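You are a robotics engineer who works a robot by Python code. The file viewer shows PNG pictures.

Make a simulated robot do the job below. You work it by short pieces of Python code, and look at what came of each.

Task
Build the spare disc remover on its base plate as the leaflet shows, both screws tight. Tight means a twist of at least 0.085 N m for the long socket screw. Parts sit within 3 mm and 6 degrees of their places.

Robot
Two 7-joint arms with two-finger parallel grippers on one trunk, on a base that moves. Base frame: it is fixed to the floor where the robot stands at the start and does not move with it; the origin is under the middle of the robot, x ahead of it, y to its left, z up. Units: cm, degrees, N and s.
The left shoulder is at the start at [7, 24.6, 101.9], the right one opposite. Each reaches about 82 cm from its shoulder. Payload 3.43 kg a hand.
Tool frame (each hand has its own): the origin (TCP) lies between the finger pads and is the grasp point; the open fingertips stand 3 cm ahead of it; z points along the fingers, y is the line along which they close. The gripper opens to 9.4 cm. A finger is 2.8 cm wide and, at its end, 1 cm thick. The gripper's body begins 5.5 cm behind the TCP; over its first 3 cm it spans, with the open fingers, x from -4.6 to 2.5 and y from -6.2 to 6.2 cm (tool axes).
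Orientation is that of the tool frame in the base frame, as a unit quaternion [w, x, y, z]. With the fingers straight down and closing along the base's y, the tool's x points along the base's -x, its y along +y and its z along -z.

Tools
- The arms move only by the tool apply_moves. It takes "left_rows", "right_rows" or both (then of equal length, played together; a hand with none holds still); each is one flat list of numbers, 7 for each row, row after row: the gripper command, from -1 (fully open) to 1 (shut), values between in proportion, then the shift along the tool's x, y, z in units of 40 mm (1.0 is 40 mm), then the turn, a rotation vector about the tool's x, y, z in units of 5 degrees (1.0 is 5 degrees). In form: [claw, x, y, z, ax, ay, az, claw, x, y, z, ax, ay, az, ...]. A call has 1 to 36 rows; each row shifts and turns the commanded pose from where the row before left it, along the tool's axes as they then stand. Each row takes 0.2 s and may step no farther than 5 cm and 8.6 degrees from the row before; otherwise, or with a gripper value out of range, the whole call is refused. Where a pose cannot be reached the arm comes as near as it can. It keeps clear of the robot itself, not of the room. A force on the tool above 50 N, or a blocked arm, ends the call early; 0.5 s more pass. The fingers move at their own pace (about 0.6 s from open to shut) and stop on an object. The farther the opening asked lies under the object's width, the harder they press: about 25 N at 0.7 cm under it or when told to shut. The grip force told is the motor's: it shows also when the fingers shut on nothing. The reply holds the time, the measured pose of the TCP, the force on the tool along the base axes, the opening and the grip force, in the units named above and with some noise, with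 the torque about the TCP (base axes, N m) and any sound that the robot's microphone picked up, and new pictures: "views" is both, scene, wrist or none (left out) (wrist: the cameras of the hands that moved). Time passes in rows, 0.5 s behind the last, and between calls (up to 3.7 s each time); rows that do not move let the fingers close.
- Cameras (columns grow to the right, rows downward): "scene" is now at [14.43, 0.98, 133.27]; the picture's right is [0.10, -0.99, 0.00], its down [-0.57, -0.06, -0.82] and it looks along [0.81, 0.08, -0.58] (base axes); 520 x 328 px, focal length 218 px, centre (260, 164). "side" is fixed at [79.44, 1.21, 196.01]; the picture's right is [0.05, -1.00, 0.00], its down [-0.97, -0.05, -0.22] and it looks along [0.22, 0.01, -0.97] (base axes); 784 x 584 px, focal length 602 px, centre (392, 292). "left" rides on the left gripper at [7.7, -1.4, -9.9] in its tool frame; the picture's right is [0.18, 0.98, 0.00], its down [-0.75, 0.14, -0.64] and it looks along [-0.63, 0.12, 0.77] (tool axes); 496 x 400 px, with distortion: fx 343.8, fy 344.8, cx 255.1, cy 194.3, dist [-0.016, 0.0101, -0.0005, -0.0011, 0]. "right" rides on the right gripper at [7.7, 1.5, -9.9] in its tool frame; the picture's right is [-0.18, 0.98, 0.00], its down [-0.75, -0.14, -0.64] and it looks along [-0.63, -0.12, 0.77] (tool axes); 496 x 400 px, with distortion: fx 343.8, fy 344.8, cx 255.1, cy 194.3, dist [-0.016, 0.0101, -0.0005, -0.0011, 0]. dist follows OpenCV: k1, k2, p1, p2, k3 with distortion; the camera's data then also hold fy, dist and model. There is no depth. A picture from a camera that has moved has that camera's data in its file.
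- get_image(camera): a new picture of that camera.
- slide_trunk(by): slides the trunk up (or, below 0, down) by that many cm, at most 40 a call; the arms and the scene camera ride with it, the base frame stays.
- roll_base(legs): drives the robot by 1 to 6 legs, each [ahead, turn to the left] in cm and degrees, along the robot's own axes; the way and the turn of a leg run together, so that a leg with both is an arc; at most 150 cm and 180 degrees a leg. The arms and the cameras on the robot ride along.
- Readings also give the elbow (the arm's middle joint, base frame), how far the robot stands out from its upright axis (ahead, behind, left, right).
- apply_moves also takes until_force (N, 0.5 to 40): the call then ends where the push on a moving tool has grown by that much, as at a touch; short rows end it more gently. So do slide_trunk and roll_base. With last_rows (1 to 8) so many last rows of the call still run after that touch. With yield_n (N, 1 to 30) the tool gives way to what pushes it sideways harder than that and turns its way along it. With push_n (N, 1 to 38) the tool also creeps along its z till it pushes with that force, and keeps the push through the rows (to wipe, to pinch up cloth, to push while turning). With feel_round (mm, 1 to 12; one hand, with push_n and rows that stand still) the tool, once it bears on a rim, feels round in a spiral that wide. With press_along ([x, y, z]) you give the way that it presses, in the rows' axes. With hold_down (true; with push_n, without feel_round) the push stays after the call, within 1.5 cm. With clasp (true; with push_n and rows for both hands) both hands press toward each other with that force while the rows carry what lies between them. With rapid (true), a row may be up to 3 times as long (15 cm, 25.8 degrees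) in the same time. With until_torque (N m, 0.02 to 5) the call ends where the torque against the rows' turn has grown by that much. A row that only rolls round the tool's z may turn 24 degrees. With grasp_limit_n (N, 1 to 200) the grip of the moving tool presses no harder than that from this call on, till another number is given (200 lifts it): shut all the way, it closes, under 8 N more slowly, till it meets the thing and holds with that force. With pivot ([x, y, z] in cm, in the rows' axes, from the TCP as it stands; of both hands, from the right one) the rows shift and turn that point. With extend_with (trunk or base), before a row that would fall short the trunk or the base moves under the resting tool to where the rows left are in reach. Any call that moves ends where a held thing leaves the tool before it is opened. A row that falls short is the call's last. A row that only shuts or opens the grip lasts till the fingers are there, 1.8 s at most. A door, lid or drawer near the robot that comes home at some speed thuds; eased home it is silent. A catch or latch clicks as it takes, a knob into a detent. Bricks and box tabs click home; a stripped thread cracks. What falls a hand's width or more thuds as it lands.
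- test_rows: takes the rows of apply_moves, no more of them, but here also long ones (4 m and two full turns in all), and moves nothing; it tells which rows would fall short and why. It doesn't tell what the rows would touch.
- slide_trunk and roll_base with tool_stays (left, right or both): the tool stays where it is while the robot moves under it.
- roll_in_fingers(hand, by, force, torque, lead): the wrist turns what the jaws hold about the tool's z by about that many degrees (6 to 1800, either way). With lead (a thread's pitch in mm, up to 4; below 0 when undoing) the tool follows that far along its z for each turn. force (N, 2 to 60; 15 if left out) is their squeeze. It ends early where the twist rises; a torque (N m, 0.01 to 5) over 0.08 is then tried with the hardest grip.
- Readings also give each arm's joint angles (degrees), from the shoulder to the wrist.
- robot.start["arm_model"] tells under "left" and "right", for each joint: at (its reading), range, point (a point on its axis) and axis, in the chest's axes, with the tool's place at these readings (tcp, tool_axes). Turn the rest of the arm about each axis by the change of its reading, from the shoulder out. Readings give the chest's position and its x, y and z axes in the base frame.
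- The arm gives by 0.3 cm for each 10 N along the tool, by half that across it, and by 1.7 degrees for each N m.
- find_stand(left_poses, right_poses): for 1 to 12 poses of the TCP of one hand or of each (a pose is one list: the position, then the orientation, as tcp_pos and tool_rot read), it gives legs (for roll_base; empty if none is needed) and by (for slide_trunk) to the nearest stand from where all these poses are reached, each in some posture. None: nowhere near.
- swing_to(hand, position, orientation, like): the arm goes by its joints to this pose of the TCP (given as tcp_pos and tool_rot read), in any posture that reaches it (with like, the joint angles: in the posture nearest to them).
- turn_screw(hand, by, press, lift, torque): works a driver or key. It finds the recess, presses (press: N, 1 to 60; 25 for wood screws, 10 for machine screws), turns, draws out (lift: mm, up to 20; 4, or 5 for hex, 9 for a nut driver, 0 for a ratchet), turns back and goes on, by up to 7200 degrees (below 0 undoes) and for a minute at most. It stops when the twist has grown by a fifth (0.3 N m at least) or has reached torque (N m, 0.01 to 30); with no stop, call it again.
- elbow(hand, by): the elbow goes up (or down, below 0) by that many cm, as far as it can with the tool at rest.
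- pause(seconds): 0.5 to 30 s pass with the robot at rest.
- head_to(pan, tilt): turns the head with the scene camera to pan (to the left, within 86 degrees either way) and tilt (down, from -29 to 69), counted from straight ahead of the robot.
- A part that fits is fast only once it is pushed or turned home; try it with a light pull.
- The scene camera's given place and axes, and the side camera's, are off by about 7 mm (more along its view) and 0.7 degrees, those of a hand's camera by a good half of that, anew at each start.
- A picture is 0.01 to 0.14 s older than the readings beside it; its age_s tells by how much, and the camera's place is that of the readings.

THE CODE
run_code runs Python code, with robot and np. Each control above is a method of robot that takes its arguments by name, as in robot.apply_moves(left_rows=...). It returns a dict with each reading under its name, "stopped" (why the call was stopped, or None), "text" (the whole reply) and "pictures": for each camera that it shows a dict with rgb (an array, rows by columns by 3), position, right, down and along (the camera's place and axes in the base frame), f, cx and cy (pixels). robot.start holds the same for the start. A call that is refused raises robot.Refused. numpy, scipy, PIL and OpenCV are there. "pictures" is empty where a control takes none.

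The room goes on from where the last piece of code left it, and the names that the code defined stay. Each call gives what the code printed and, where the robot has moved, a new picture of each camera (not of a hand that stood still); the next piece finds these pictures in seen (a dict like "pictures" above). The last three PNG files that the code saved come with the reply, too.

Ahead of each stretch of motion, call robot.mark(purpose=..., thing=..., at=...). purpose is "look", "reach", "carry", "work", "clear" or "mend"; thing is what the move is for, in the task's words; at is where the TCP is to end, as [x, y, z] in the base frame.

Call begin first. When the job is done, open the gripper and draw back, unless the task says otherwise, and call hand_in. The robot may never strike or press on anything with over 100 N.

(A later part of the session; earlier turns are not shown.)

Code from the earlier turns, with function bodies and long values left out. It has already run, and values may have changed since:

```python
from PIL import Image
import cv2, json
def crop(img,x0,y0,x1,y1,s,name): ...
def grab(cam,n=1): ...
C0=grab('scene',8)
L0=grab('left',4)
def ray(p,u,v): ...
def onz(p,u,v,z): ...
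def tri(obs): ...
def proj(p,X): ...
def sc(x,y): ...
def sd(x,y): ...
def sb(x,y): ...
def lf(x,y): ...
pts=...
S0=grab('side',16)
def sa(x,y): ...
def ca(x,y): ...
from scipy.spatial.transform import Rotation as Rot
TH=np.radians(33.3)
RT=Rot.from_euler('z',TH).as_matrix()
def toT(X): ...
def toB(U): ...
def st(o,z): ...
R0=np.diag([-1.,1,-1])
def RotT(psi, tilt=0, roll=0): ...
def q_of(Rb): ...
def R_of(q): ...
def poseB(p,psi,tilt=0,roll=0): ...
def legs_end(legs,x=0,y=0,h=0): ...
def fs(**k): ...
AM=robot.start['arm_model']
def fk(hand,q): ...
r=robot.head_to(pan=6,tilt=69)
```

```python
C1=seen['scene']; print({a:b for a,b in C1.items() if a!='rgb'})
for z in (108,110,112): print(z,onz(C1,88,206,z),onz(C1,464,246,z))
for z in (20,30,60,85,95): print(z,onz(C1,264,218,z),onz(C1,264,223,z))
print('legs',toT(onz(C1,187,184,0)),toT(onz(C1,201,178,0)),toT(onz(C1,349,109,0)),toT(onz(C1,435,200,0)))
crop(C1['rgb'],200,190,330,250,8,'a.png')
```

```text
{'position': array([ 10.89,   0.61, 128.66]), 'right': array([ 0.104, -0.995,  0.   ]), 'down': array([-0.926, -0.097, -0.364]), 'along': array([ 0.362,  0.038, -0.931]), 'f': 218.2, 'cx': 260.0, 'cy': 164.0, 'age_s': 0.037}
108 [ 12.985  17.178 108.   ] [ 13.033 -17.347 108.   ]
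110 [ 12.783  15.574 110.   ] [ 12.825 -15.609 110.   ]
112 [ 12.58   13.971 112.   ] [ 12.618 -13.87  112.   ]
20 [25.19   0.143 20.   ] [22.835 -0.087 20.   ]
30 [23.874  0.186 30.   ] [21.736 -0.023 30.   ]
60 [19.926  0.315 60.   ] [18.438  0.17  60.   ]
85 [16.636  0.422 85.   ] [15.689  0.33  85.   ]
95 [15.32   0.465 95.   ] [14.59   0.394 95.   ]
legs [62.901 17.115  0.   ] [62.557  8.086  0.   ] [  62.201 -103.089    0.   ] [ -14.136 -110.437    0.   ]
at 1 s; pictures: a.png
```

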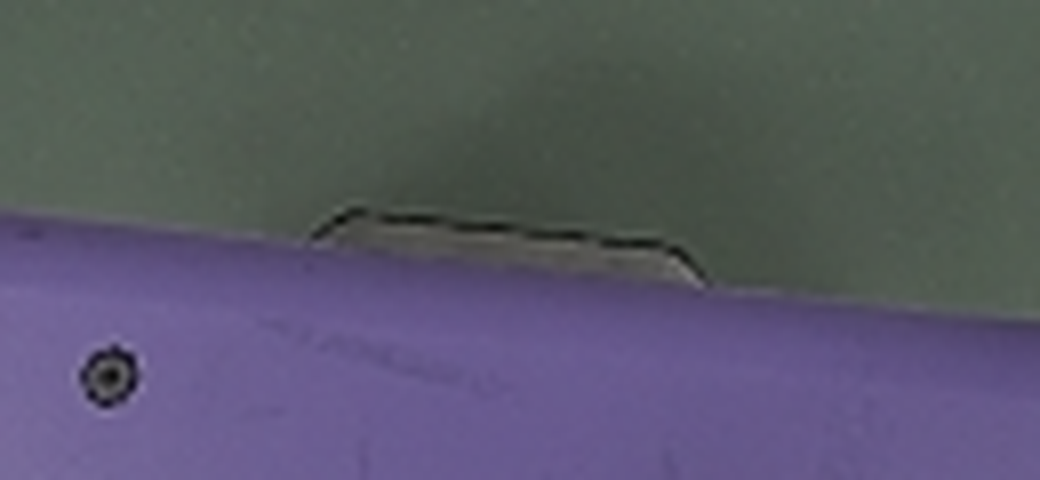

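```python
last=r
def cur(hand,r=None):
    r=r or last
    return np.array(r[hand+'_tcp_pos'],float),R_of(r[hand+'_tool_rot'])
def rows_from(p0,Ra,poses,grips):
    rows=[]
    for (p,Rb),g in zip(poses,grips):
        d=Ra.T@(p-p0)/4.0; w=Rot.from_matrix(Ra.T@Rb).as_rotvec(degrees=True)/5
        rows+= [float(g)]+[float(a) for a in d]+[float(a) for a in w]
        p0,Ra=p,Rb
    return rows
def virt(hand,stand,dz,wps):
    # poses in bench frame, robot virtually at stand=(u,v,h)
    Rs=Rot.from_euler('z',stand[2],degrees=True).as_matrix()
    poses=[(Rs.T@(np.array(w[0],float)-np.array([stand[0],stand[1],dz])),Rs.T@RotT(*w[1:])) for w in wps]
    p0,Ra=cur(hand)
    t=robot.test_rows(**{hand+'_rows':rows_from(p0,Ra,poses,[-1]*len(poses))})
    return t
stand=(37.5,-33,0);dz=17
t=virt('right',stand,dz,[([100,-65.5,102],-64),([100,-65.5,89.5],-64),([100,-65.5,98],-64),([76.7,-49.7,98],0),([76.7,-49.7,90.5],0),([78,-49.7,116],0),([86.5,-82.7,118],-90),([86.5,-82.7,98],-90),([86.5,-82.7,110],-90),([86,-50,110],-90),([79.3,-48.5,104],0),([74.1,-50.8,104],0)])
print(t)
t=virt('right',stand,dz,[([107,-52.6,100],-7.5,22),([110.1,-52.6,89.5],-7.5,22),([108,-52.6,99],-7.5,22),([76.7,-44.5,99],90,22),([76.7,-44.5,93],90,22)])
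print(t['text'])
t=virt('left',stand,dz,[([90,-9.9,102],-18),([90,-9.9,89.5],-18),([90,-9.9,104],-18),([85,-30,104],-100),([76.7,-49.7,100],-180),([76.7,-49.7,93],-180)])
print(t['text'])
t=virt('left',stand,dz,[([90,-9.9,110],80),([90,-9.9,102],162),([90,-9.9,89.5],162),([90,-9.9,104],162),([85,-30,104],80),([76.7,-49.7,100],0),([76.7,-49.7,93],0)])
print(t['text'])
t=virt('left',stand,dz,[([90,-9.9,102],72),([90,-9.9,89.5],72),([90,-9.9,104],72),([85,-30,104],0),([76.7,-49.7,100],-90),([76.7,-49.7,93],-90),([76.7,-49.7,105],-90),([69,-27,105],-90),([69,-27,96.5],-90),([69,-22,96.5],-90),([69,-12,96.5],-90),([70.7,-41,97],0),([80,-18,95],-90),([76.7,-54.6,96],0)])
print(t['text'])
```

```text
{'stopped': None, 'text': 'every row is in reach', 'every row is in reach': '', 'pictures': {}}
every row is in reach
every row is in reach
every row is in reach
left hand would fall short: row 8, 9, 10, 11, 12, 13, 14 (row 8: the arm would meet the other arm; short by 24.0 cm and 0.0 degrees; another posture of the arm reaches the last pose; with extend_with the robot looks for a place from which the rows are in reach)
at 1 s; pictures: scene, side
```

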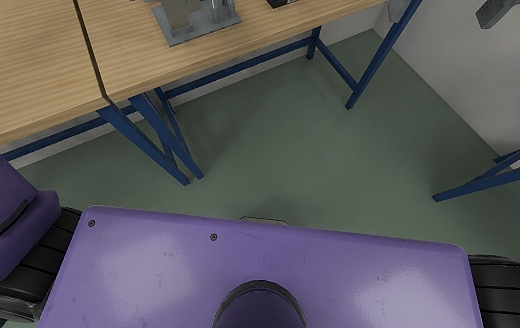

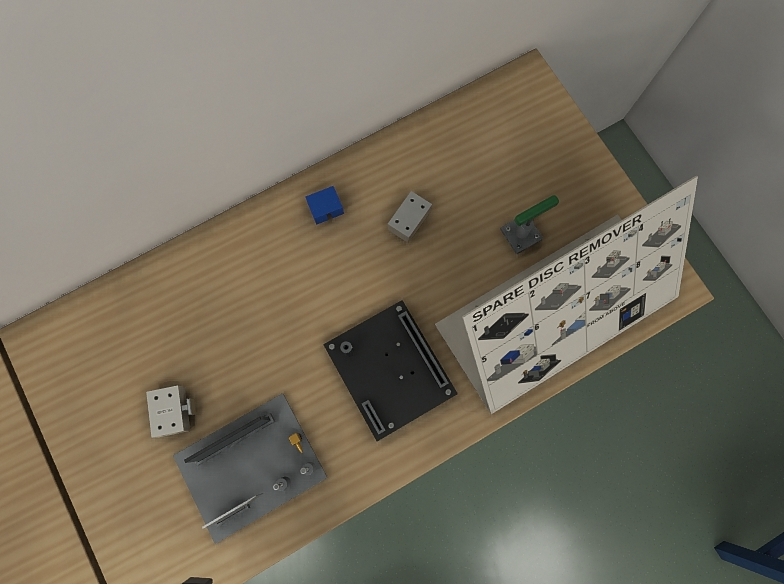

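```python
def show(r,hands=('left','right')):
    global last
    last=r
    print('t',r.get('time_s'),'stopped:',r['stopped'])
    for h in hands:
        p,Rm=cur(h,r); Rt=RT.T@Rm
        psi=np.degrees(np.arctan2(-Rt[0,1],Rt[1,1]))
        print(' ',h,'T',toT(p),'psi %.1f'%psi,'z',Rt[:,2],'F',toT(r[h+'_force']),'M',toT(r[h+'_torque']),'w',r[h+'_gripper_width'],'g',r[h+'_grip_force'])
        print('     q',r[h+'_joint angles'],'elbow',toT(r[h+'_elbow']))
    known=set(robot.start.keys())
    ex={k:v for k,v in r.items() if k not in known}
    if ex: print('  extra',ex)
robot.mark(purpose="reach",thing="the bench with the base plate and the parts",at=list(toB([76,-50.8,132])))
r=robot.slide_trunk(by=18); show(r)
r=robot.roll_base(legs=[[6,-17.6],[37.3,0]]); show(r); print(r['robot x, y, heading'],r['chest position'])
R1=grab('right',6); L1=grab('left',6)
crop(R1['rgb'],0,0,496,320,3,'a.png')
```

```text
t 4.1 stopped: None
  left T [ 59.712  -8.929 121.32 ] psi -33.4 z [-0.001  0.003 -1.   ] F [-0.17  0.47  0.1 ] M [ 0.    0.   -0.03] w 9.39 g 0.0
     q [155.0, 8.9, 8.7, 78.8, 15.8, -92.8, 34.5] elbow [ 34.057  12.122 144.65 ]
  right T [ 22.384 -35.976 131.93 ] psi -33.3 z [ 0.001  0.002 -1.   ] F [-0.165 -0.251 -0.3  ] M [0.002 0.058 0.01 ] w 9.38 g 0.0
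     q [169.6, 34.5, 45.9, 100.1, 9.6, -120.2, 84.3] elbow [-10.366 -40.223 144.38 ]
t 8.0 stopped: None
  left T [ 82.701 -59.72  121.38 ] psi -50.8 z [-0.003  0.003 -1.   ] F [-0.086  0.415 -0.1  ] M [-0.011 -0.017  0.   ] w 9.39 g 0.0
     q [155.1, 8.9, 8.6, 78.7, 15.8, -92.9, 34.5] elbow [ 64.289 -31.797 144.6  ]
  right T [ 38.951 -74.377 131.92 ] psi -50.7 z [ 0.001  0.001 -1.   ] F [ 0.308 -0.442 -0.7  ] M [-0.008 -0.031  0.02 ] w 9.38 g 0.1
     q [169.6, 34.4, 45.8, 100.0, 9.6, -120.1, 84.3] elbow [  6.335 -68.494 144.05 ]
[41.76, -12.22, -17.7] [42.0, -12.25, 119.84]
at 8 s; pictures: scene, right, left, side, a.png
```

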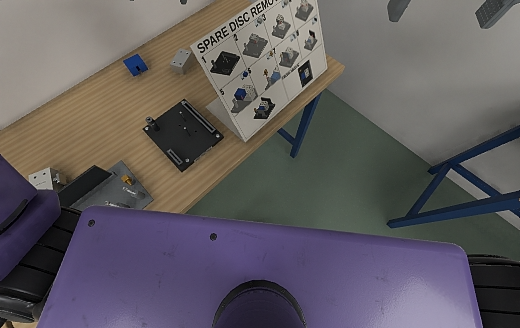

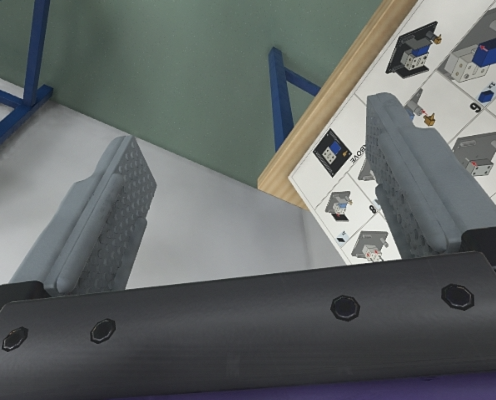

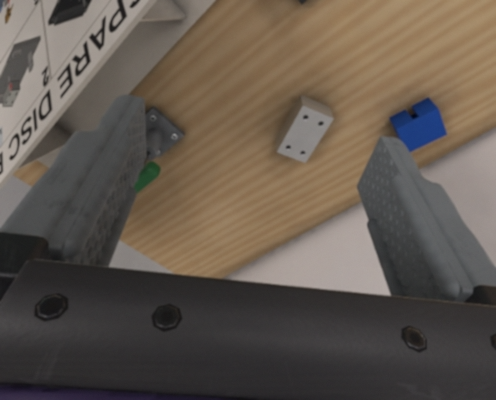

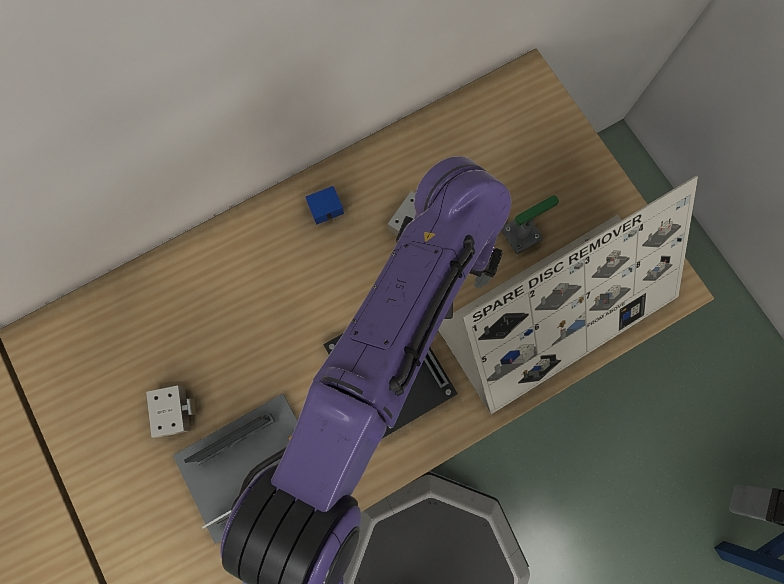

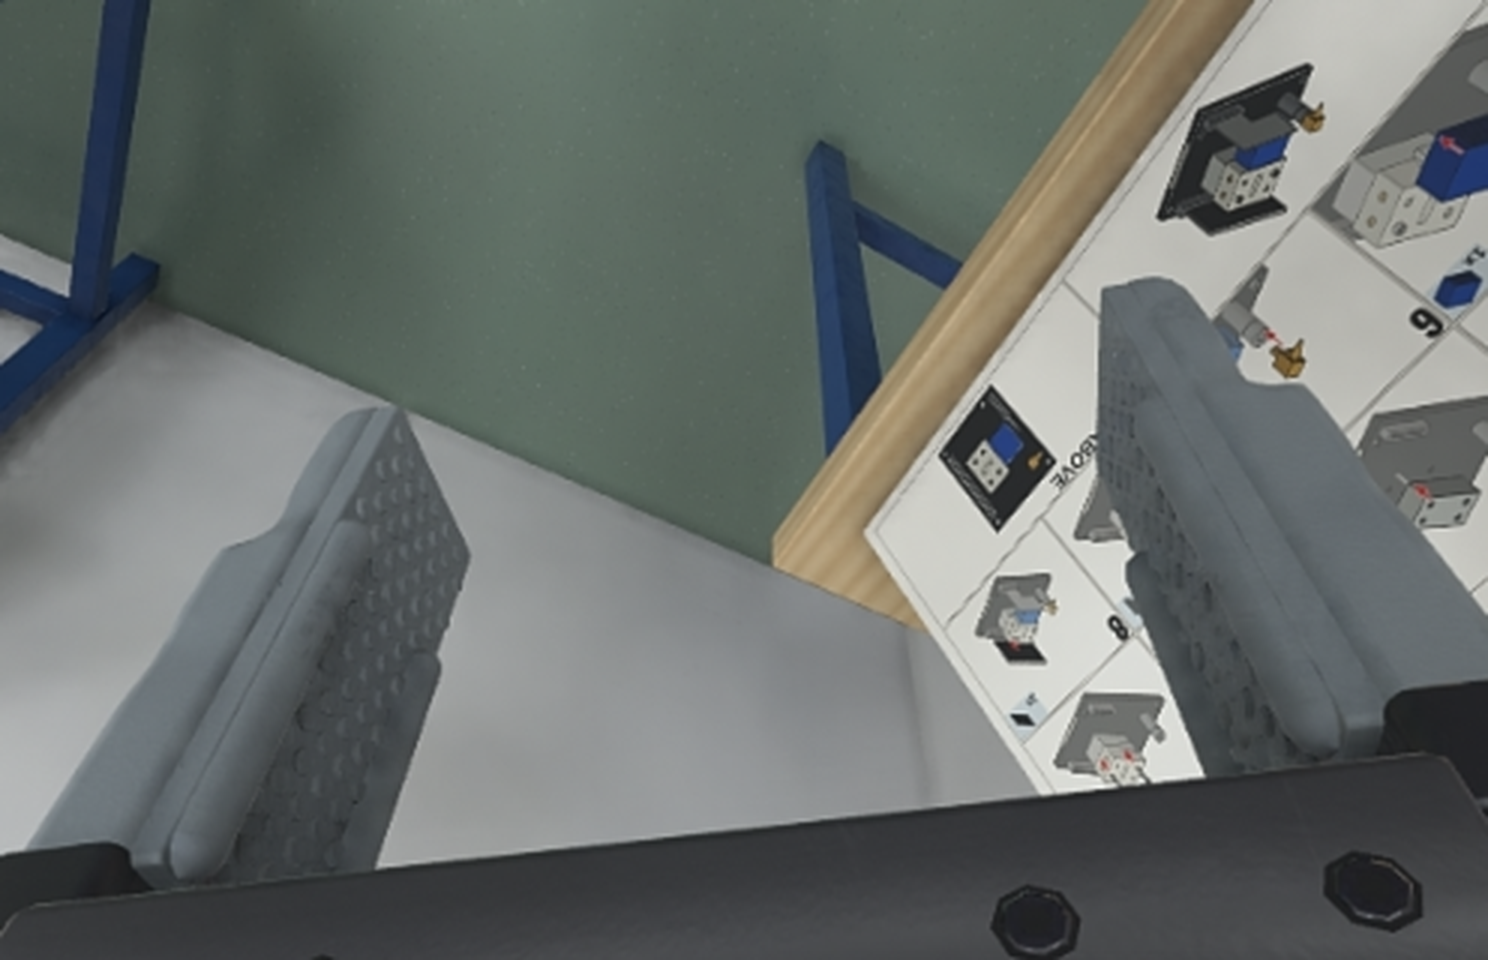

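```python
def rectify(p,O,ex,ey,w,h,s,gain=1.0):
    # bench-frame plane -> picture; s px per cm
    xs,ys=np.meshgrid((np.arange(int(w*s))+.5)/s,(np.arange(int(h*s))+.5)/s)
    X=np.array(O)+xs[...,None]*np.array(ex)+ys[...,None]*np.array(ey)
    uv=proj(p,toB(X.reshape(-1,3))).reshape(xs.shape+(2,)).astype(np.float32)
    src=p.get('f32',p['rgb']).astype(np.float32)
    return np.clip(cv2.remap(src,uv[...,0],uv[...,1],cv2.INTER_CUBIC)*gain,0,255).astype(np.uint8)
O=np.array([75.73,-59.15,111.67]);ex=np.array([0,-1.,0]);ey=np.array([60.61,-59.15,86])-O;ey/=np.linalg.norm(ey)
Image.fromarray(rectify(R1,O+8*ey,ex,ey,43,23,38,1.2)).save('a.png')
r=robot.roll_base(legs=[[0,51.0]]); show(r); print(r['robot x, y, heading'],toT(r['chest position']))
R2=grab('right',6); L2=grab('left',6); C2=grab('scene',6)
```

```text
t 10.9 stopped: None
  left T [ 82.904  -7.282 121.46 ] psi 0.7 z [-0.002  0.001 -1.   ] F [-0.606 -0.559  0.6  ] M [0.003 0.022 0.   ] w 9.39 g 0.0
     q [155.1, 8.9, 8.6, 78.7, 15.8, -92.9, 34.5] elbow [ 49.398  -4.14  144.7  ]
  right T [ 67.106 -50.457 131.92 ] psi 0.7 z [-0.001  0.002 -1.   ] F [0.463 1.251 0.1  ] M [-0.005 -0.008 -0.01 ] w 9.38 g 0.1
     q [169.6, 34.3, 45.8, 100.0, 9.5, -120.0, 84.2] elbow [ 42.292 -72.205 144.34 ]
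[42.08, -11.97, 33.5] [ 28.283 -33.187 119.91 ]
at 11 s; pictures: scene, right, left, side, a.png
```

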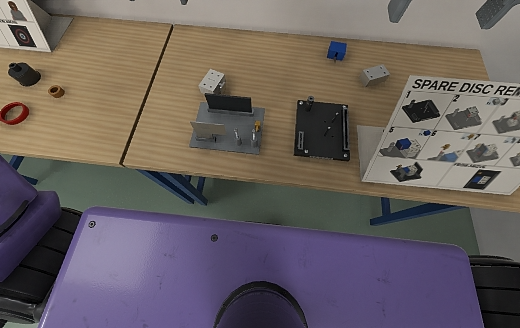

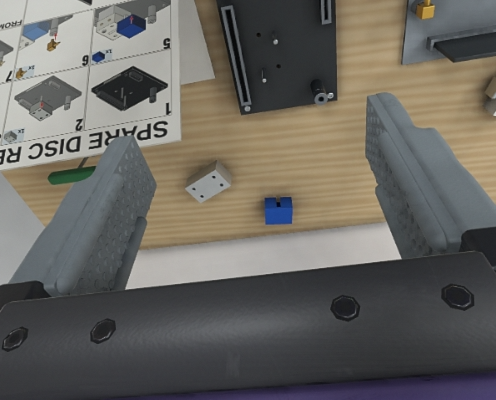

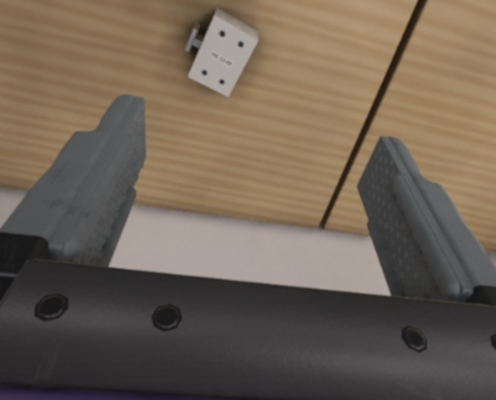

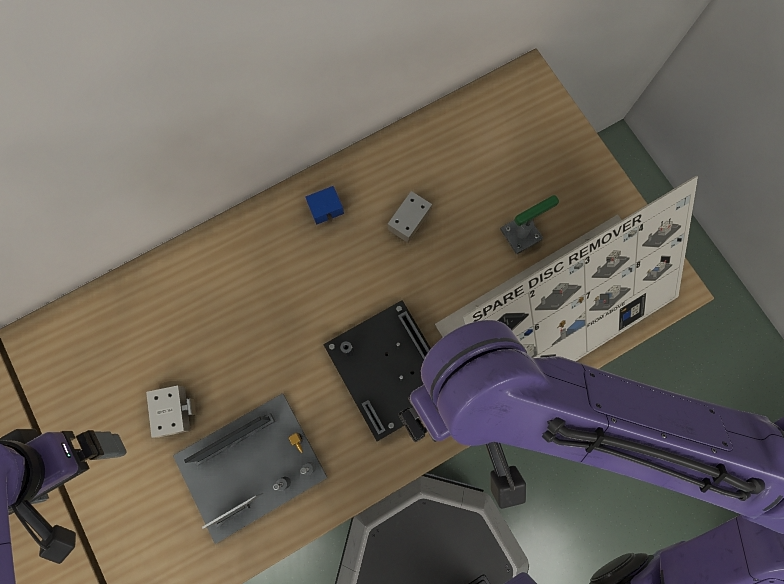

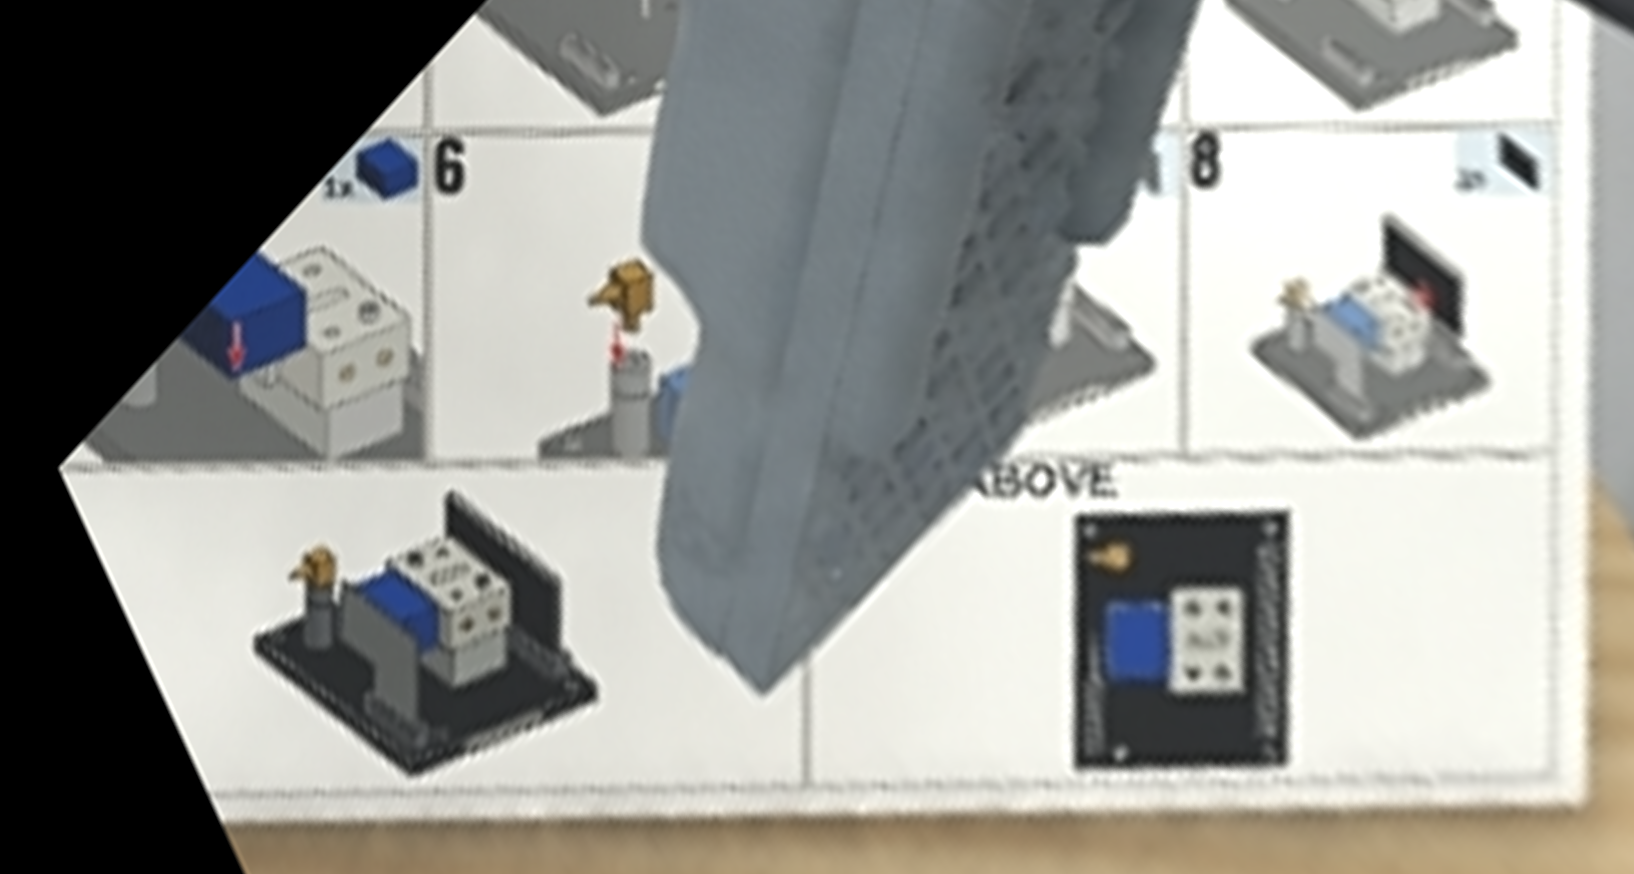

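```python
r=robot.roll_base(legs=[[9.3,0]]); show(r); print(r['robot x, y, heading'],toT(r['chest position']))
R3=grab('right',6); L3=grab('left',6); C3=grab('scene',6)
print({a:b for a,b in R3.items() if a not in('rgb','f32')})
print({a:b for a,b in grab('right',1).items() if a not in('rgb','f32')})
```

```text
t 12.8 stopped: None
  left T [ 91.973  -7.101 121.49 ] psi 0.7 z [ 0.002 -0.001 -1.   ] F [0.193 0.112 0.8  ] M [0.019 0.011 0.   ] w 9.39 g 0.0
     q [155.1, 8.9, 8.6, 78.7, 15.8, -92.9, 34.5] elbow [ 59.351  -3.942 144.75 ]
  right T [ 76.194 -50.373 132.01 ] psi 0.8 z [ 0.005  0.003 -1.   ] F [-0.721 -0.005 -0.4  ] M [-0.008 -0.031  0.01 ] w 9.38 g 0.1
     q [169.6, 34.3, 45.8, 100.0, 9.5, -120.0, 84.2] elbow [ 51.711 -72.146 144.23 ]
[49.27, -6.71, 34.1] [ 37.444 -33.103 119.85 ]
{'position': array([ 84.07,  -3.29, 141.89]), 'right': array([-0.397,  0.918,  0.002]), 'down': array([0.702, 0.302, 0.645]), 'along': array([ 0.592,  0.257, -0.764]), 'f': 343.8, 'cx': 255.1, 'cy': 194.3, 'fy': 344.8, 'dist': array([-0.016,  0.01 , -0.001, -0.001,  0.   ]), 'model': 'radial', 'age_s': 0.051, 'r': {'stopped': None, 'text': 'taken', 'taken': ''}}
{'position': array([ 84.07,  -3.29, 141.89]), 'right': array([-0.397,  0.918,  0.002]), 'down': array([0.702, 0.302, 0.645]), 'along': array([ 0.592,  0.257, -0.764]), 'f': 343.8, 'cx': 255.1, 'cy': 194.3, 'fy': 344.8, 'dist': array([-0.016,  0.01 , -0.001, -0.001,  0.   ]), 'model': 'radial', 'age_s': 0.051, 'r': {'stopped': None, 'text': 'taken', 'taken': ''}}
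at 13 s; pictures: scene, right, left, side
```

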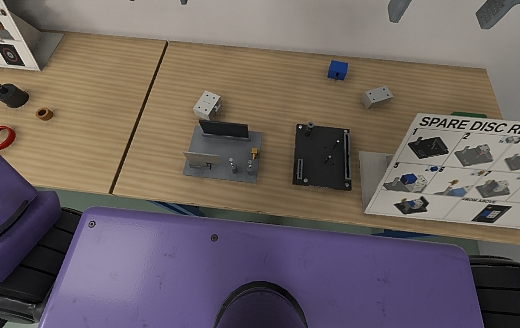

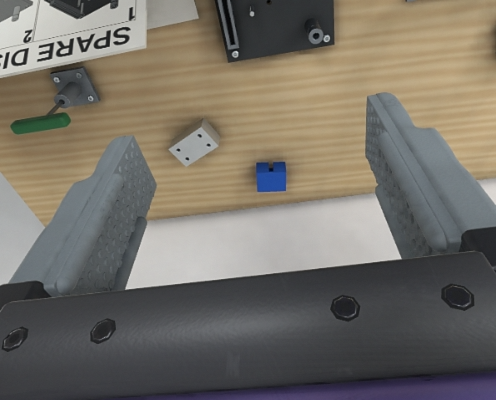

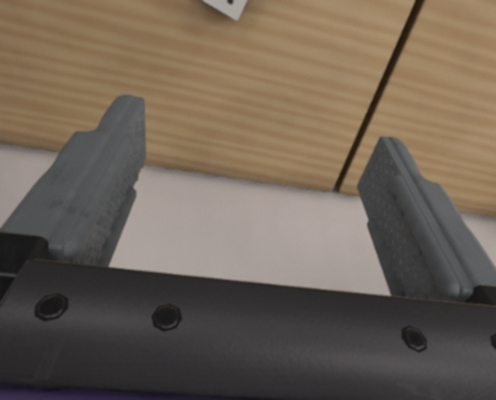

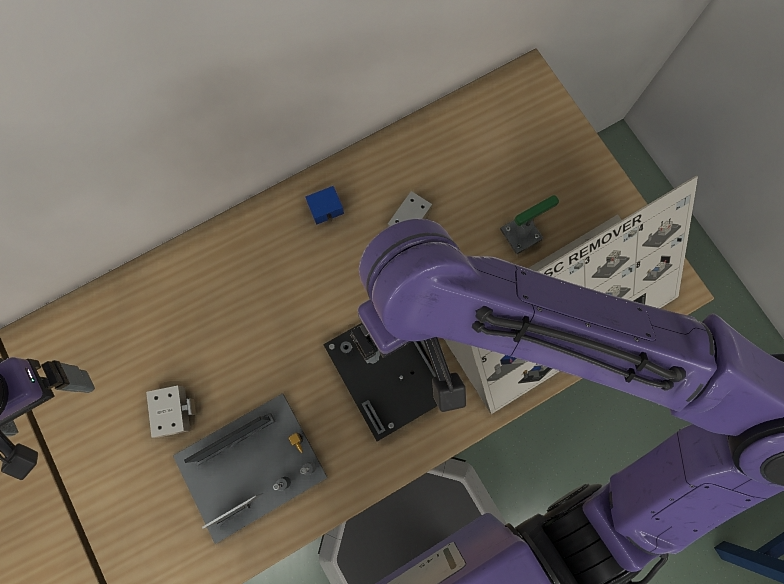

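```python
from scipy.interpolate import PchipInterpolator
def g_of(w): return float(np.clip(1-2*w/9.4,-1,1))
GR={'left':-1.,'right':-1.}
def state(hand,r=None,near=None):
    p,Rm=cur(hand,r); M=RT.T@Rm@R0.T
    psi,a,b=Rot.from_matrix(M).as_euler('ZYX',degrees=True)
    if near is not None: psi+=360*round((near-psi)/360)
    return np.array(list(toT(p))+[psi,-a,b])
def plan(hand,wps,step=3.5,ang=7.0,grip=None,n=None,psi0=None):
    W=[state(hand,near=psi0)]+[np.array(list(w)+[0]*(6-len(w)),float) for w in wps]
    W=np.array(W)
    d=[max(np.linalg.norm(b[:3]-a[:3])/step,np.linalg.norm(b[3:]-a[3:])/ang,1e-3) for a,b in zip(W[:-1],W[1:])]
    s=np.r_[0,np.cumsum(d)]
    f=PchipInterpolator(s,W)
    N=n or max(1,int(np.ceil(s[-1]+ (1 if s[-1]>1 else 0))))
    while True:
        w=np.ones(N)
        if N>=3: w[0]=w[-1]=0.5
        ss=np.cumsum(w)/w.sum()*s[-1]
        Q=f(ss)
        poses=[(toB(q[:3]),RT@RotT(*q[3:])) for q in Q]
        g=GR[hand] if grip is None else grip
        rows=rows_from(*cur(hand),poses,[g]*N)
        A=np.array(rows).reshape(-1,7)
        if n or (np.linalg.norm(A[:,1:4],axis=1).max()*4<4.9 and np.linalg.norm(A[:,4:],axis=1).max()*5<8.5): break
        N+=1
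    return rows
def go(hand,wps,step=3.5,ang=7.0,grip=None,psi0=None,test=True,**kw):
    rows=plan(hand,wps,step,ang,grip,psi0=psi0)
    assert len(rows)<=36*7,len(rows)/7
    if test:
        t=robot.test_rows(**{hand+'_rows':rows})
        if 'every row is in reach' not in t['text']: raise Exception(t['text'])
    r=robot.apply_moves(**{hand+'_rows':rows},**kw)
    GR[hand]=rows[-7]
    show(r,(hand,)); return r
def go2(lw,rw,lg=None,rg=None,step=3.5,ang=7.0,lpsi=None,rpsi=None,**kw):
    n=max(len(plan('left',lw,step,ang,psi0=lpsi)),len(plan('right',rw,step,ang,psi0=rpsi)))//7
    a=plan('left',lw,step,ang,lg,n,lpsi);b=plan('right',rw,step,ang,rg,n,rpsi)
    t=robot.test_rows(left_rows=a,right_rows=b)
    if 'every row is in reach' not in t['text']: raise Exception(t['text'])
    r=robot.apply_moves(left_rows=a,right_rows=b,**kw); GR['left']=a[-7];GR['right']=b[-7]; show(r); return r
V={}
def snap(name,cam,n=6):
    p=grab(cam,n); p['cam']=cam
    if cam in('left','right'): p['tcp']=cur(cam); p['w']=last[cam+'_gripper_width']
    V[name]=p; return p
for nm,p,c in [('S0',S0,'side'),('L0',L0,'left'),('L1',L1,'left'),('L2',L2,'left'),('R1',R1,'right'),('R2',R2,'right'),('R3',R3,'right'),('C2',C2,'scene'),('C3',C3,'scene'),('C0',C0,'scene')]:
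    p['cam']=c; V[nm]=p
robot.mark(purpose="reach",thing="spacer block",at=list(toB([99.9,-65.5,89.5])))
go('right',[(74.5,-48.5,103,0)])
snap('R4','right'); crop(V['R4']['rgb'],0,0,496,300,3,'a.png')
```

```text
t 15.2 stopped: None
  right T [ 74.661 -48.373 102.87 ] psi 0.3 z [ 0.001 -0.004 -1.   ] F [-0.141  0.332  0.4  ] M [-0.022  0.003  0.02 ] w 9.38 g 0.0
     q [133.4, 48.1, 50.4, 132.0, -48.1, -81.9, 94.5] elbow [ 62.063 -77.606 133.   ]
  extra {"right joints allow a turn about the tool's z of": [150.0, -320.0]}
at 15 s; pictures: scene, right, side, a.png
```

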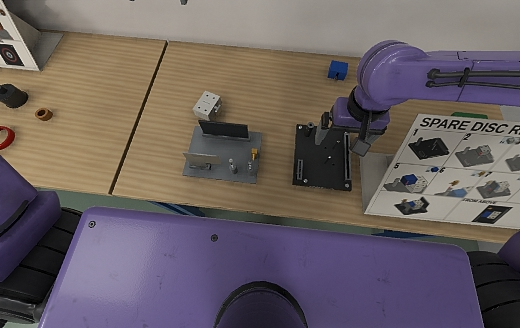

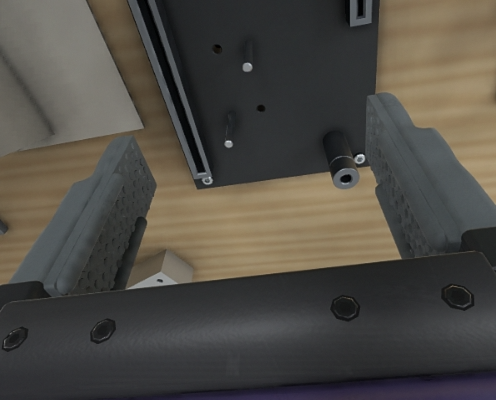

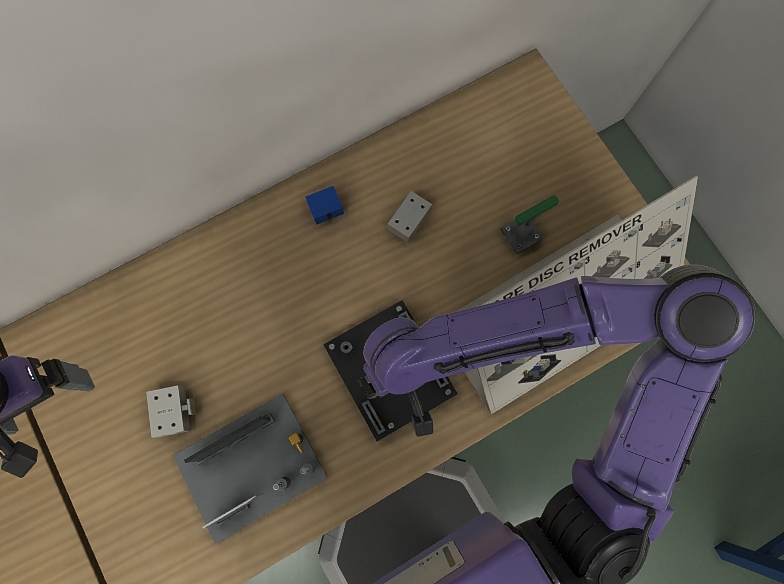

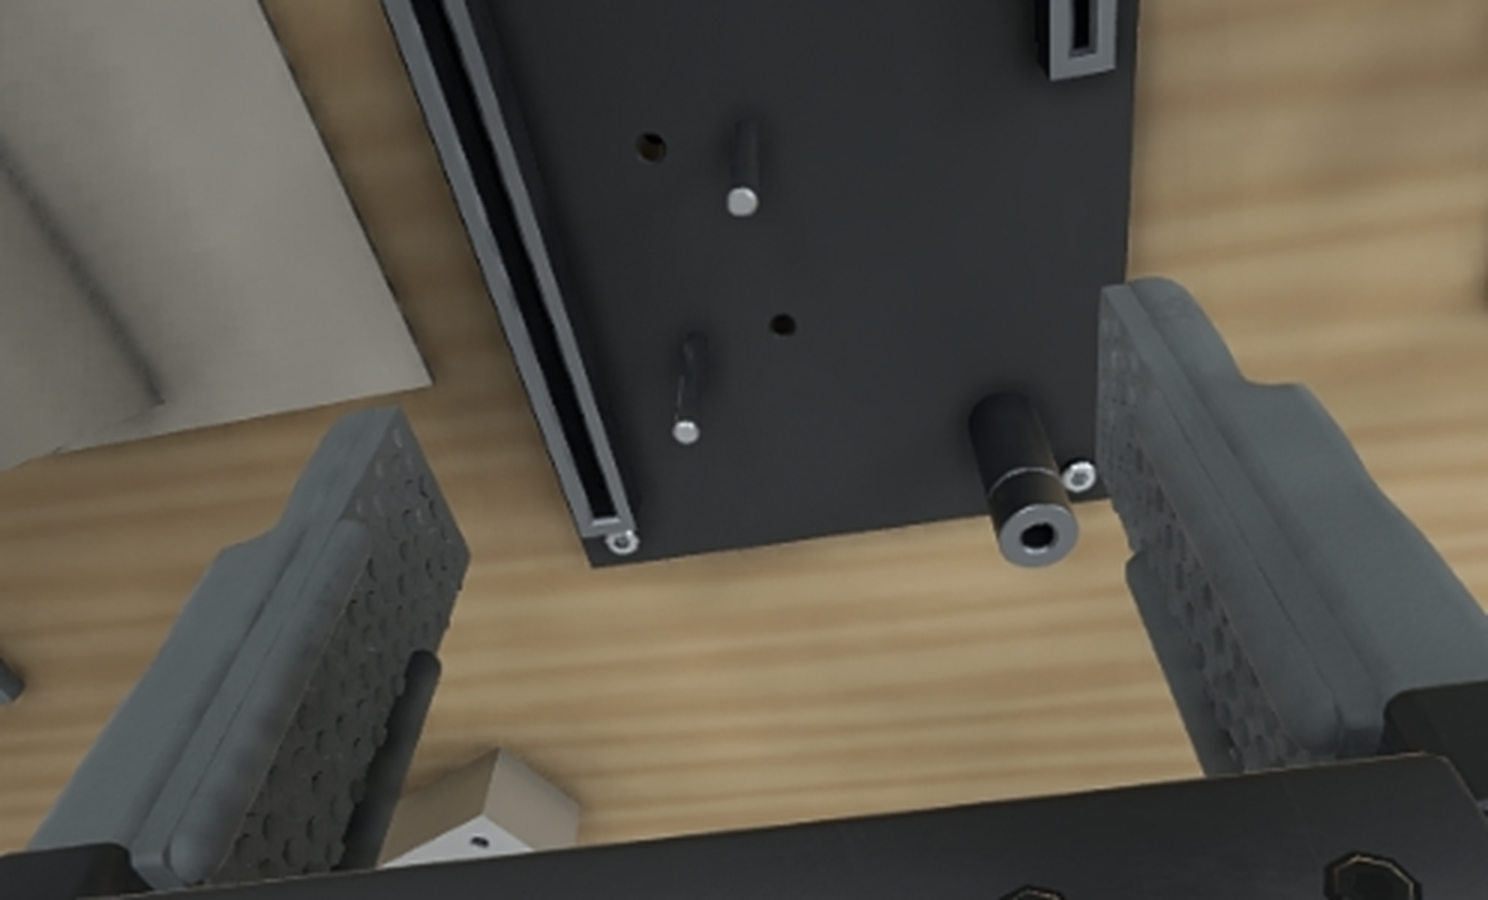

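```python
def chestT(r=None):
    r=r or last
    return toT(r['chest position']), RT.T@np.array(r['chest axes']).T
def ik_step(hand,q,pT,RTool,r=None,iters=30):
    c,Rc=chestT(r); pt=Rc.T@(pT-c); Rt=Rc.T@RTool
    q=np.array(q,float); lo,hi=np.array(AM[hand]['range']).T
    for it in range(iters):
        p,Rm,pp,ax=fk(hand,q)
        e=np.r_[(pt-p)/100,Rot.from_matrix(Rt@Rm.T).as_rotvec()]
        if np.linalg.norm(e)<1e-4: break
        J=np.vstack([np.cross(ax,(p-pp)/100).T,ax.T])
        free=np.ones(7,bool)
        for _ in range(3):
            Jf=J*free; dq=np.degrees(Jf.T@np.linalg.solve(Jf@Jf.T+1e-5*np.eye(6),e))
            bad=((q+dq>hi)&(q>=hi-1e-6))|((q+dq<lo)&(q<=lo+1e-6))
            if not (bad&free).any(): break
            free&=~bad
        dq*=min(1,10/np.abs(dq).max()); q=np.clip(q+dq,lo,hi)
    return q,np.linalg.norm(e)
LO=np.array([75.9,-59.0,111.9]);Ley=np.array([60.6,-59.0,85.8])-LO;Ll=np.linalg.norm(Ley);Ley/=Ll
def dleaf(X):
    d=np.atleast_2d(X)-LO; a=np.clip(-d[:,1],0,42); b=np.clip(d@Ley,0,Ll)
    return np.linalg.norm(d-(a[:,None]*np.array([0,-1,0])+b[:,None]*Ley),axis=1)
def clear(hand,q,r=None):
    c,Rc=chestT(r); p,Rm,pp,ax=fk(hand,q); pp=pp@Rc.T+c; p=Rc@p+c; Rm=Rc@Rm
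    t=np.linspace(0,1,20)[:,None]
    up=dleaf(pp[1]+t*(pp[3]-pp[1])).min()-6
    fo=min(dleaf(pp[3]+t*(pp[4]-pp[3])).min()-5.5,dleaf(pp[4]+t*(pp[5]-pp[4])).min()-4.8)
    box=np.array([[x,y,z] for x in np.linspace(-4.6,2.5,5) for y in np.linspace(-6.5,6.5,7) for z in(-5.5,-8,-10.5)])
    bo=dleaf(p+box@Rm.T).min()
    cam=dleaf(p+Rm@np.array([8.7,1.7 if hand=='right' else -1.7,-11])).min()-2.2
    return dict(upper=round(up,1),fore=round(fo,1),body=round(bo,1),cam=round(cam,1)),pp[3]
def sim(hand,wps,q=None,start=None,verbose=True):
    q=np.array(last[hand+'_joint angles'] if q is None else q,float); a=state(hand) if start is None else np.array(list(start)+[0]*(6-len(start)),float)
    for w in wps:
        b=np.array(list(w)+[0]*(6-len(w)),float); n=int(max(np.linalg.norm(b[:3]-a[:3])/2,np.abs(b[3:]-a[3:]).max()/5))+1; mn=99;em=0
        for i in range(1,n+1):
            x=a+(b-a)*i/n; q,e=ik_step(hand,q,x[:3],RotT(*x[3:])); cl,el=clear(hand,q); mn=min(mn,min(cl.values()));em=max(em,e)
        if verbose: print(w,'q',np.round(q),'elbow',np.round(el,1),{k:float(v) for k,v in cl.items()},'min',mn,'err %.4f'%em)
        a=b
    return q
def raise_elbow(hand,q,dz):
    q=np.array(q,float);p0,Rm0,pp,ax=fk(hand,q);z0=pp[3][2];c,Rc=chestT();lo,hi=np.array(AM[hand]['range']).T
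    for i in range(300):
        p,Rm,pp,ax=fk(hand,q)
        if pp[3][2]-z0>=dz:break
        J=np.vstack([np.cross(ax,(p-pp)/100).T,ax.T]);n=np.linalg.svd(J)[2][-1]
        g=fk(hand,q+n*0.1)[2][3][2]-pp[3][2]
        if abs(g)<1e-3:break
        q=np.clip(q+np.sign(g)*n*0.7,lo,hi); q,_=ik_step(hand,q,Rc@p0+c,Rc@Rm0)
    return q
sim('right',[(74.66,-48.37,102.9,0.3)],q=[169.6,34.3,45.8,100.0,9.5,-120.0,84.2],start=(76.2,-50.4,132,0.8))
path=[(88,-52,100,-30),(99.9,-65.5,96,-64),(99.9,-65.5,90,-64),(99.9,-65.5,96,-64),(88,-52,98,-30),(76.7,-49.7,98,0),(76.7,-49.7,91,0)]
print();sim('right',path)
for dz in (6,10):
    q=raise_elbow('right',last['right_joint angles'],dz);print(dz,q);sim('right',path,q=q)
```

```text
(74.66, -48.37, 102.9, 0.3) q [146.  39.  39. 132. -43. -69.  85.] elbow [ 60.5 -74.3 137.9] {'upper': 22.6, 'fore': 9.6, 'body': 4.1, 'cam': 13.4} min 3.9 err 0.0000

(88, -52, 100, -30) q [124.  40.  47. 104. -46. -78. 102.] elbow [ 66.  -74.1 131.4] {'upper': 15.9, 'fore': 7.9, 'body': 7.3, 'cam': 11.7} min 3.4 err 0.0000
(99.9, -65.5, 96, -64) q [110.  36.  43.  66. -36. -80. 104.] elbow [ 69.1 -72.6 126.3] {'upper': 9.9, 'fore': 6.9, 'body': 17.9, 'cam': 20.2} min 6.9 err 0.0000
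(99.9, -65.5, 90, -64) q [103.  34.  44.  63. -39. -73. 101.] elbow [ 70.2 -71.9 123.3] {'upper': 6.7, 'fore': 3.4, 'body': 20.5, 'cam': 22.2} min 3.4 err 0.0000
(99.9, -65.5, 96, -64) q [110.  36.  43.  66. -36. -80. 104.] elbow [ 69.1 -72.6 126.3] {'upper': 9.9, 'fore': 6.8, 'body': 17.9, 'cam': 20.2} min 4.2 err 0.0000
(88, -52, 98, -30) q [122.  39.  46. 104. -48. -75. 102.] elbow [ 66.5 -73.9 130.7] {'upper': 15.0, 'fore': 6.6, 'body': 7.9, 'cam': 12.0} min 6.6 err 0.0000
(76.7, -49.7, 98, 0) q [127.  47.  46. 128. -57. -76.  91.] elbow [ 63.4 -77.2 130.9] {'upper': 16.7, 'fore': 4.0, 'body': 2.8, 'cam': 10.0} min 2.8 err 0.0000
(76.7, -49.7, 91, 0) q [117.  44.  44. 126. -71. -67.  92.] elbow [ 66.  -76.  127.9] {'upper': 12.8, 'fore': -1.0, 'body': 4.7, 'cam': 8.9} min -1.0 err 0.0000
6 [147.677  36.835  36.132 131.996 -42.112 -66.5    82.952]
(88, -52, 100, -30) q [135.  29.  32. 104. -35. -65.  91.] elbow [ 65.5 -70.  136.3] {'upper': 19.5, 'fore': 9.1, 'body': 7.3, 'cam': 11.7} min 3.4 err 0.0000
(99.9, -65.5, 96, -64) q [117.  29.  27.  66. -23. -72.  96.] elbow [ 69.7 -69.9 129.1] {'upper': 12.3, 'fore': 9.2, 'body': 17.9, 'cam': 20.2} min 8.0 err 0.0000
(99.9, -65.5, 90, -64) q [109.  27.  28.  63. -25. -66.  94.] elbow [ 71.  -69.3 125.7] {'upper': 8.7, 'fore': 5.5, 'body': 20.5, 'cam': 22.2} min 5.5 err 0.0000
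(99.9, -65.5, 96, -64) q [117.  29.  27.  66. -23. -72.  96.] elbow [ 69.7 -69.9 129.1] {'upper': 12.2, 'fore': 9.2, 'body': 17.9, 'cam': 20.2} min 6.5 err 0.0000
(88, -52, 98, -30) q [132.  28.  31. 104. -37. -62.  91.] elbow [ 66.3 -69.6 135.6] {'upper': 18.8, 'fore': 7.9, 'body': 7.9, 'cam': 12.0} min 7.9 err 0.0000
(76.7, -49.7, 98, 0) q [141.  35.  32. 128. -51. -59.  80.] elbow [ 62.8 -72.6 137.3] {'upper': 21.3, 'fore': 5.2, 'body': 2.8, 'cam': 10.0} min 2.8 err 0.0000
(76.7, -49.7, 91, 0) q [130.  30.  29. 126. -64. -49.  84.] elbow [ 66.7 -70.4 134.4] {'upper': 17.8, 'fore': 1.1, 'body': 4.7, 'cam': 8.9} min 1.1 err 0.0000
10 [155.512  26.197  28.305 131.992 -33.547 -55.591  71.336]
(88, -52, 100, -30) q [140.  20.  23. 104. -25. -57.  81.] elbow [ 65.1 -66.  139.2] {'upper': 21.1, 'fore': 9.7, 'body': 7.3, 'cam': 11.7} min 3.4 err 0.0000
(99.9, -65.5, 96, -64) q [119.  22.  16.  66. -11. -68.  89.] elbow [ 70.2 -67.4 130.6] {'upper': 13.4, 'fore': 10.5, 'body': 17.9, 'cam': 20.2} min 8.0 err 0.0000
(99.9, -65.5, 90, -64) q [111.  21.  17.  63. -13. -62.  87.] elbow [ 71.6 -67.  127.1] {'upper': 9.8, 'fore': 6.7, 'body': 20.5, 'cam': 22.2} min 6.7 err 0.0000
(99.9, -65.5, 96, -64) q [119.  22.  16.  66. -11. -68.  89.] elbow [ 70.2 -67.4 130.6] {'upper': 13.4, 'fore': 10.5, 'body': 17.9, 'cam': 20.2} min 7.7 err 0.0000
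(88, -52, 98, -30) q [138.  19.  22. 104. -26. -54.  80.] elbow [ 66.  -65.5 138.4] {'upper': 20.4, 'fore': 8.6, 'body': 7.9, 'cam': 12.0} min 7.9 err 0.0000
(76.7, -49.7, 98, 0) q [148.  23.  24. 128. -41. -47.  69.] elbow [ 61.9 -67.6 141.3] {'upper': 23.1, 'fore': 5.7, 'body': 2.8, 'cam': 10.0} min 2.8 err 0.0000
(76.7, -49.7, 91, 0) q [137.  16.  21. 126. -52. -34.  72.] elbow [ 66.4 -64.3 138.4] {'upper': 20.2, 'fore': 2.7, 'body': 4.7, 'cam': 8.9} min 2.7 err 0.0000
at 15 s; pictures: none, as the robot has not moved
```

```python
for tl in (15,20):
    path=[(99.9,-65.5,96,-64,tl),(99.9,-65.5,90,-64,tl),(88,-52,98,-30,tl),(76,-49.7,98,0,tl),(76,-49.7,91,0,tl)]
    print();sim('right',path)
path=[(99.9,-65.5,96,26,15),(99.9,-65.5,90,26,15),(88,-52,98,-30,15),(76.7,-49,98,-90,15),(76.7,-49,91,-90,15)]
print();sim('right',path)
# finger tips in the tool frame from the right camera
def toolray(p,u,v):
    o,d=ray(p,u,v); t,Rm=p['tcp']; return Rm.T@(o-t),Rm.T@d
p=V['R4']
for (u,v,y) in [(398,406,-4.69),(470,553,-4.69),(1101,288,4.69),(1097,452,4.69)]:
    o,d=toolray(p,u/3-.5,v/3-.5); print(o,o+d*(y-o[1])/d[1],o+d*(3-o[2])/d[2])
```

```text
(99.9, -65.5, 96, -64, 15) q [114.  34.  40.  75. -54. -76. 118.] elbow [ 69.  -71.9 128. ] {'upper': 11.5, 'fore': 7.7, 'body': 17.1, 'cam': 20.2} min 1.1 err 0.0000
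(99.9, -65.5, 90, -64, 15) q [107.  32.  39.  72. -58. -69. 117.] elbow [ 70.3 -71.  125. ] {'upper': 8.2, 'fore': 4.2, 'body': 20.0, 'cam': 22.8} min 4.2 err 0.0000
(88, -52, 98, -30, 15) q [127.  37.  42. 113. -67. -70. 117.] elbow [ 66.1 -73.  132.7] {'upper': 16.9, 'fore': 5.4, 'body': 7.2, 'cam': 13.0} min 4.8 err 0.0000
(76, -49.7, 98, 0, 15) q [133.  48.  40. 140. -80. -69. 105.] elbow [ 61.8 -77.7 132.4] {'upper': 18.8, 'fore': 5.5, 'body': 2.8, 'cam': 10.7} min 2.8 err 0.0000
(76, -49.7, 91, 0, 15) q [121.  44.  37. 136. -97. -63. 112.] elbow [ 65.4 -76.2 129.2] {'upper': 14.3, 'fore': 1.7, 'body': 3.1, 'cam': 9.3} min 1.7 err 0.0000

(99.9, -65.5, 96, -64, 20) q [115.  33.  39.  78. -59. -75. 123.] elbow [ 69.2 -71.4 128.4] {'upper': 11.9, 'fore': 7.8, 'body': 17.0, 'cam': 20.4} min 1.1 err 0.0000
(99.9, -65.5, 90, -64, 20) q [108.  31.  38.  74. -64. -69. 123.] elbow [ 70.5 -70.5 125.4] {'upper': 8.5, 'fore': 4.3, 'body': 19.9, 'cam': 23.2} min 4.3 err 0.0000
(88, -52, 98, -30, 20) q [128.  35.  41. 115. -73. -70. 123.] elbow [ 66.1 -72.4 133.3] {'upper': 17.3, 'fore': 5.2, 'body': 7.1, 'cam': 13.3} min 4.4 err 0.0000
(76, -49.7, 98, 0, 20) q [135.  48.  38. 143. -88. -68. 111.] elbow [ 61.7 -77.6 132.8] {'upper': 19.2, 'fore': 6.1, 'body': 2.8, 'cam': 10.8} min 2.8 err 0.0000
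(76, -49.7, 91, 0, 20) q [ 122.   43.   36.  139. -105.  -64.  120.] elbow [ 65.5 -75.9 129.4] {'upper': 14.4, 'fore': 2.5, 'body': 3.0, 'cam': 9.3} min 2.5 err 0.0000

(99.9, -65.5, 96, 26, 15) q [105.  52.  59.  80. -58. -68.  17.] elbow [ 65.  -78.4 123.5] {'upper': 9.9, 'fore': 3.6, 'body': 17.7, 'cam': 12.9} min 0.6 err 0.0000
(99.9, -65.5, 90, 26, 15) q [ 98.  49.  58.  77. -61. -60.  14.] elbow [ 66.1 -77.6 121.2] {'upper': 7.5, 'fore': 0.1, 'body': 20.5, 'cam': 16.0} min 0.1 err 0.0000
(88, -52, 98, -30, 15) q [125.  38.  44. 113. -68. -73. 118.] elbow [ 66.2 -73.7 131.7] {'upper': 16.1, 'fore': 5.2, 'body': 7.2, 'cam': 13.0} min 0.9 err 0.0000
(76.7, -49, 98, -90, 15) q [145.  11.  30. 124. -39. -59. 172.] elbow [ 63.6 -61.6 141.8] {'upper': 22.7, 'fore': 10.2, 'body': 7.0, 'cam': 19.6} min 4.6 err 0.0000
(76.7, -49, 91, -90, 15) q [136.   1.  24. 121. -46. -44. 172.] elbow [ 67.  -56.7 138.9] {'upper': 20.3, 'fore': 8.2, 'body': 7.4, 'cam': 20.7} min 7.0 err 0.0000
[ 7.796  1.312 -9.972] [ 1.966 -4.69   1.863] [ 1.406 -5.266  3.   ]
[ 7.796  1.312 -9.972] [-0.563 -4.69   1.927] [-1.316 -5.231  3.   ]
[ 7.796  1.312 -9.972] [1.187 4.69  3.313] [1.342 4.61  3.   ]
[ 7.796  1.312 -9.972] [-1.515  4.69   3.377] [-1.252  4.595  3.   ]
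at 15 s; pictures: none, as the robot has not moved
```

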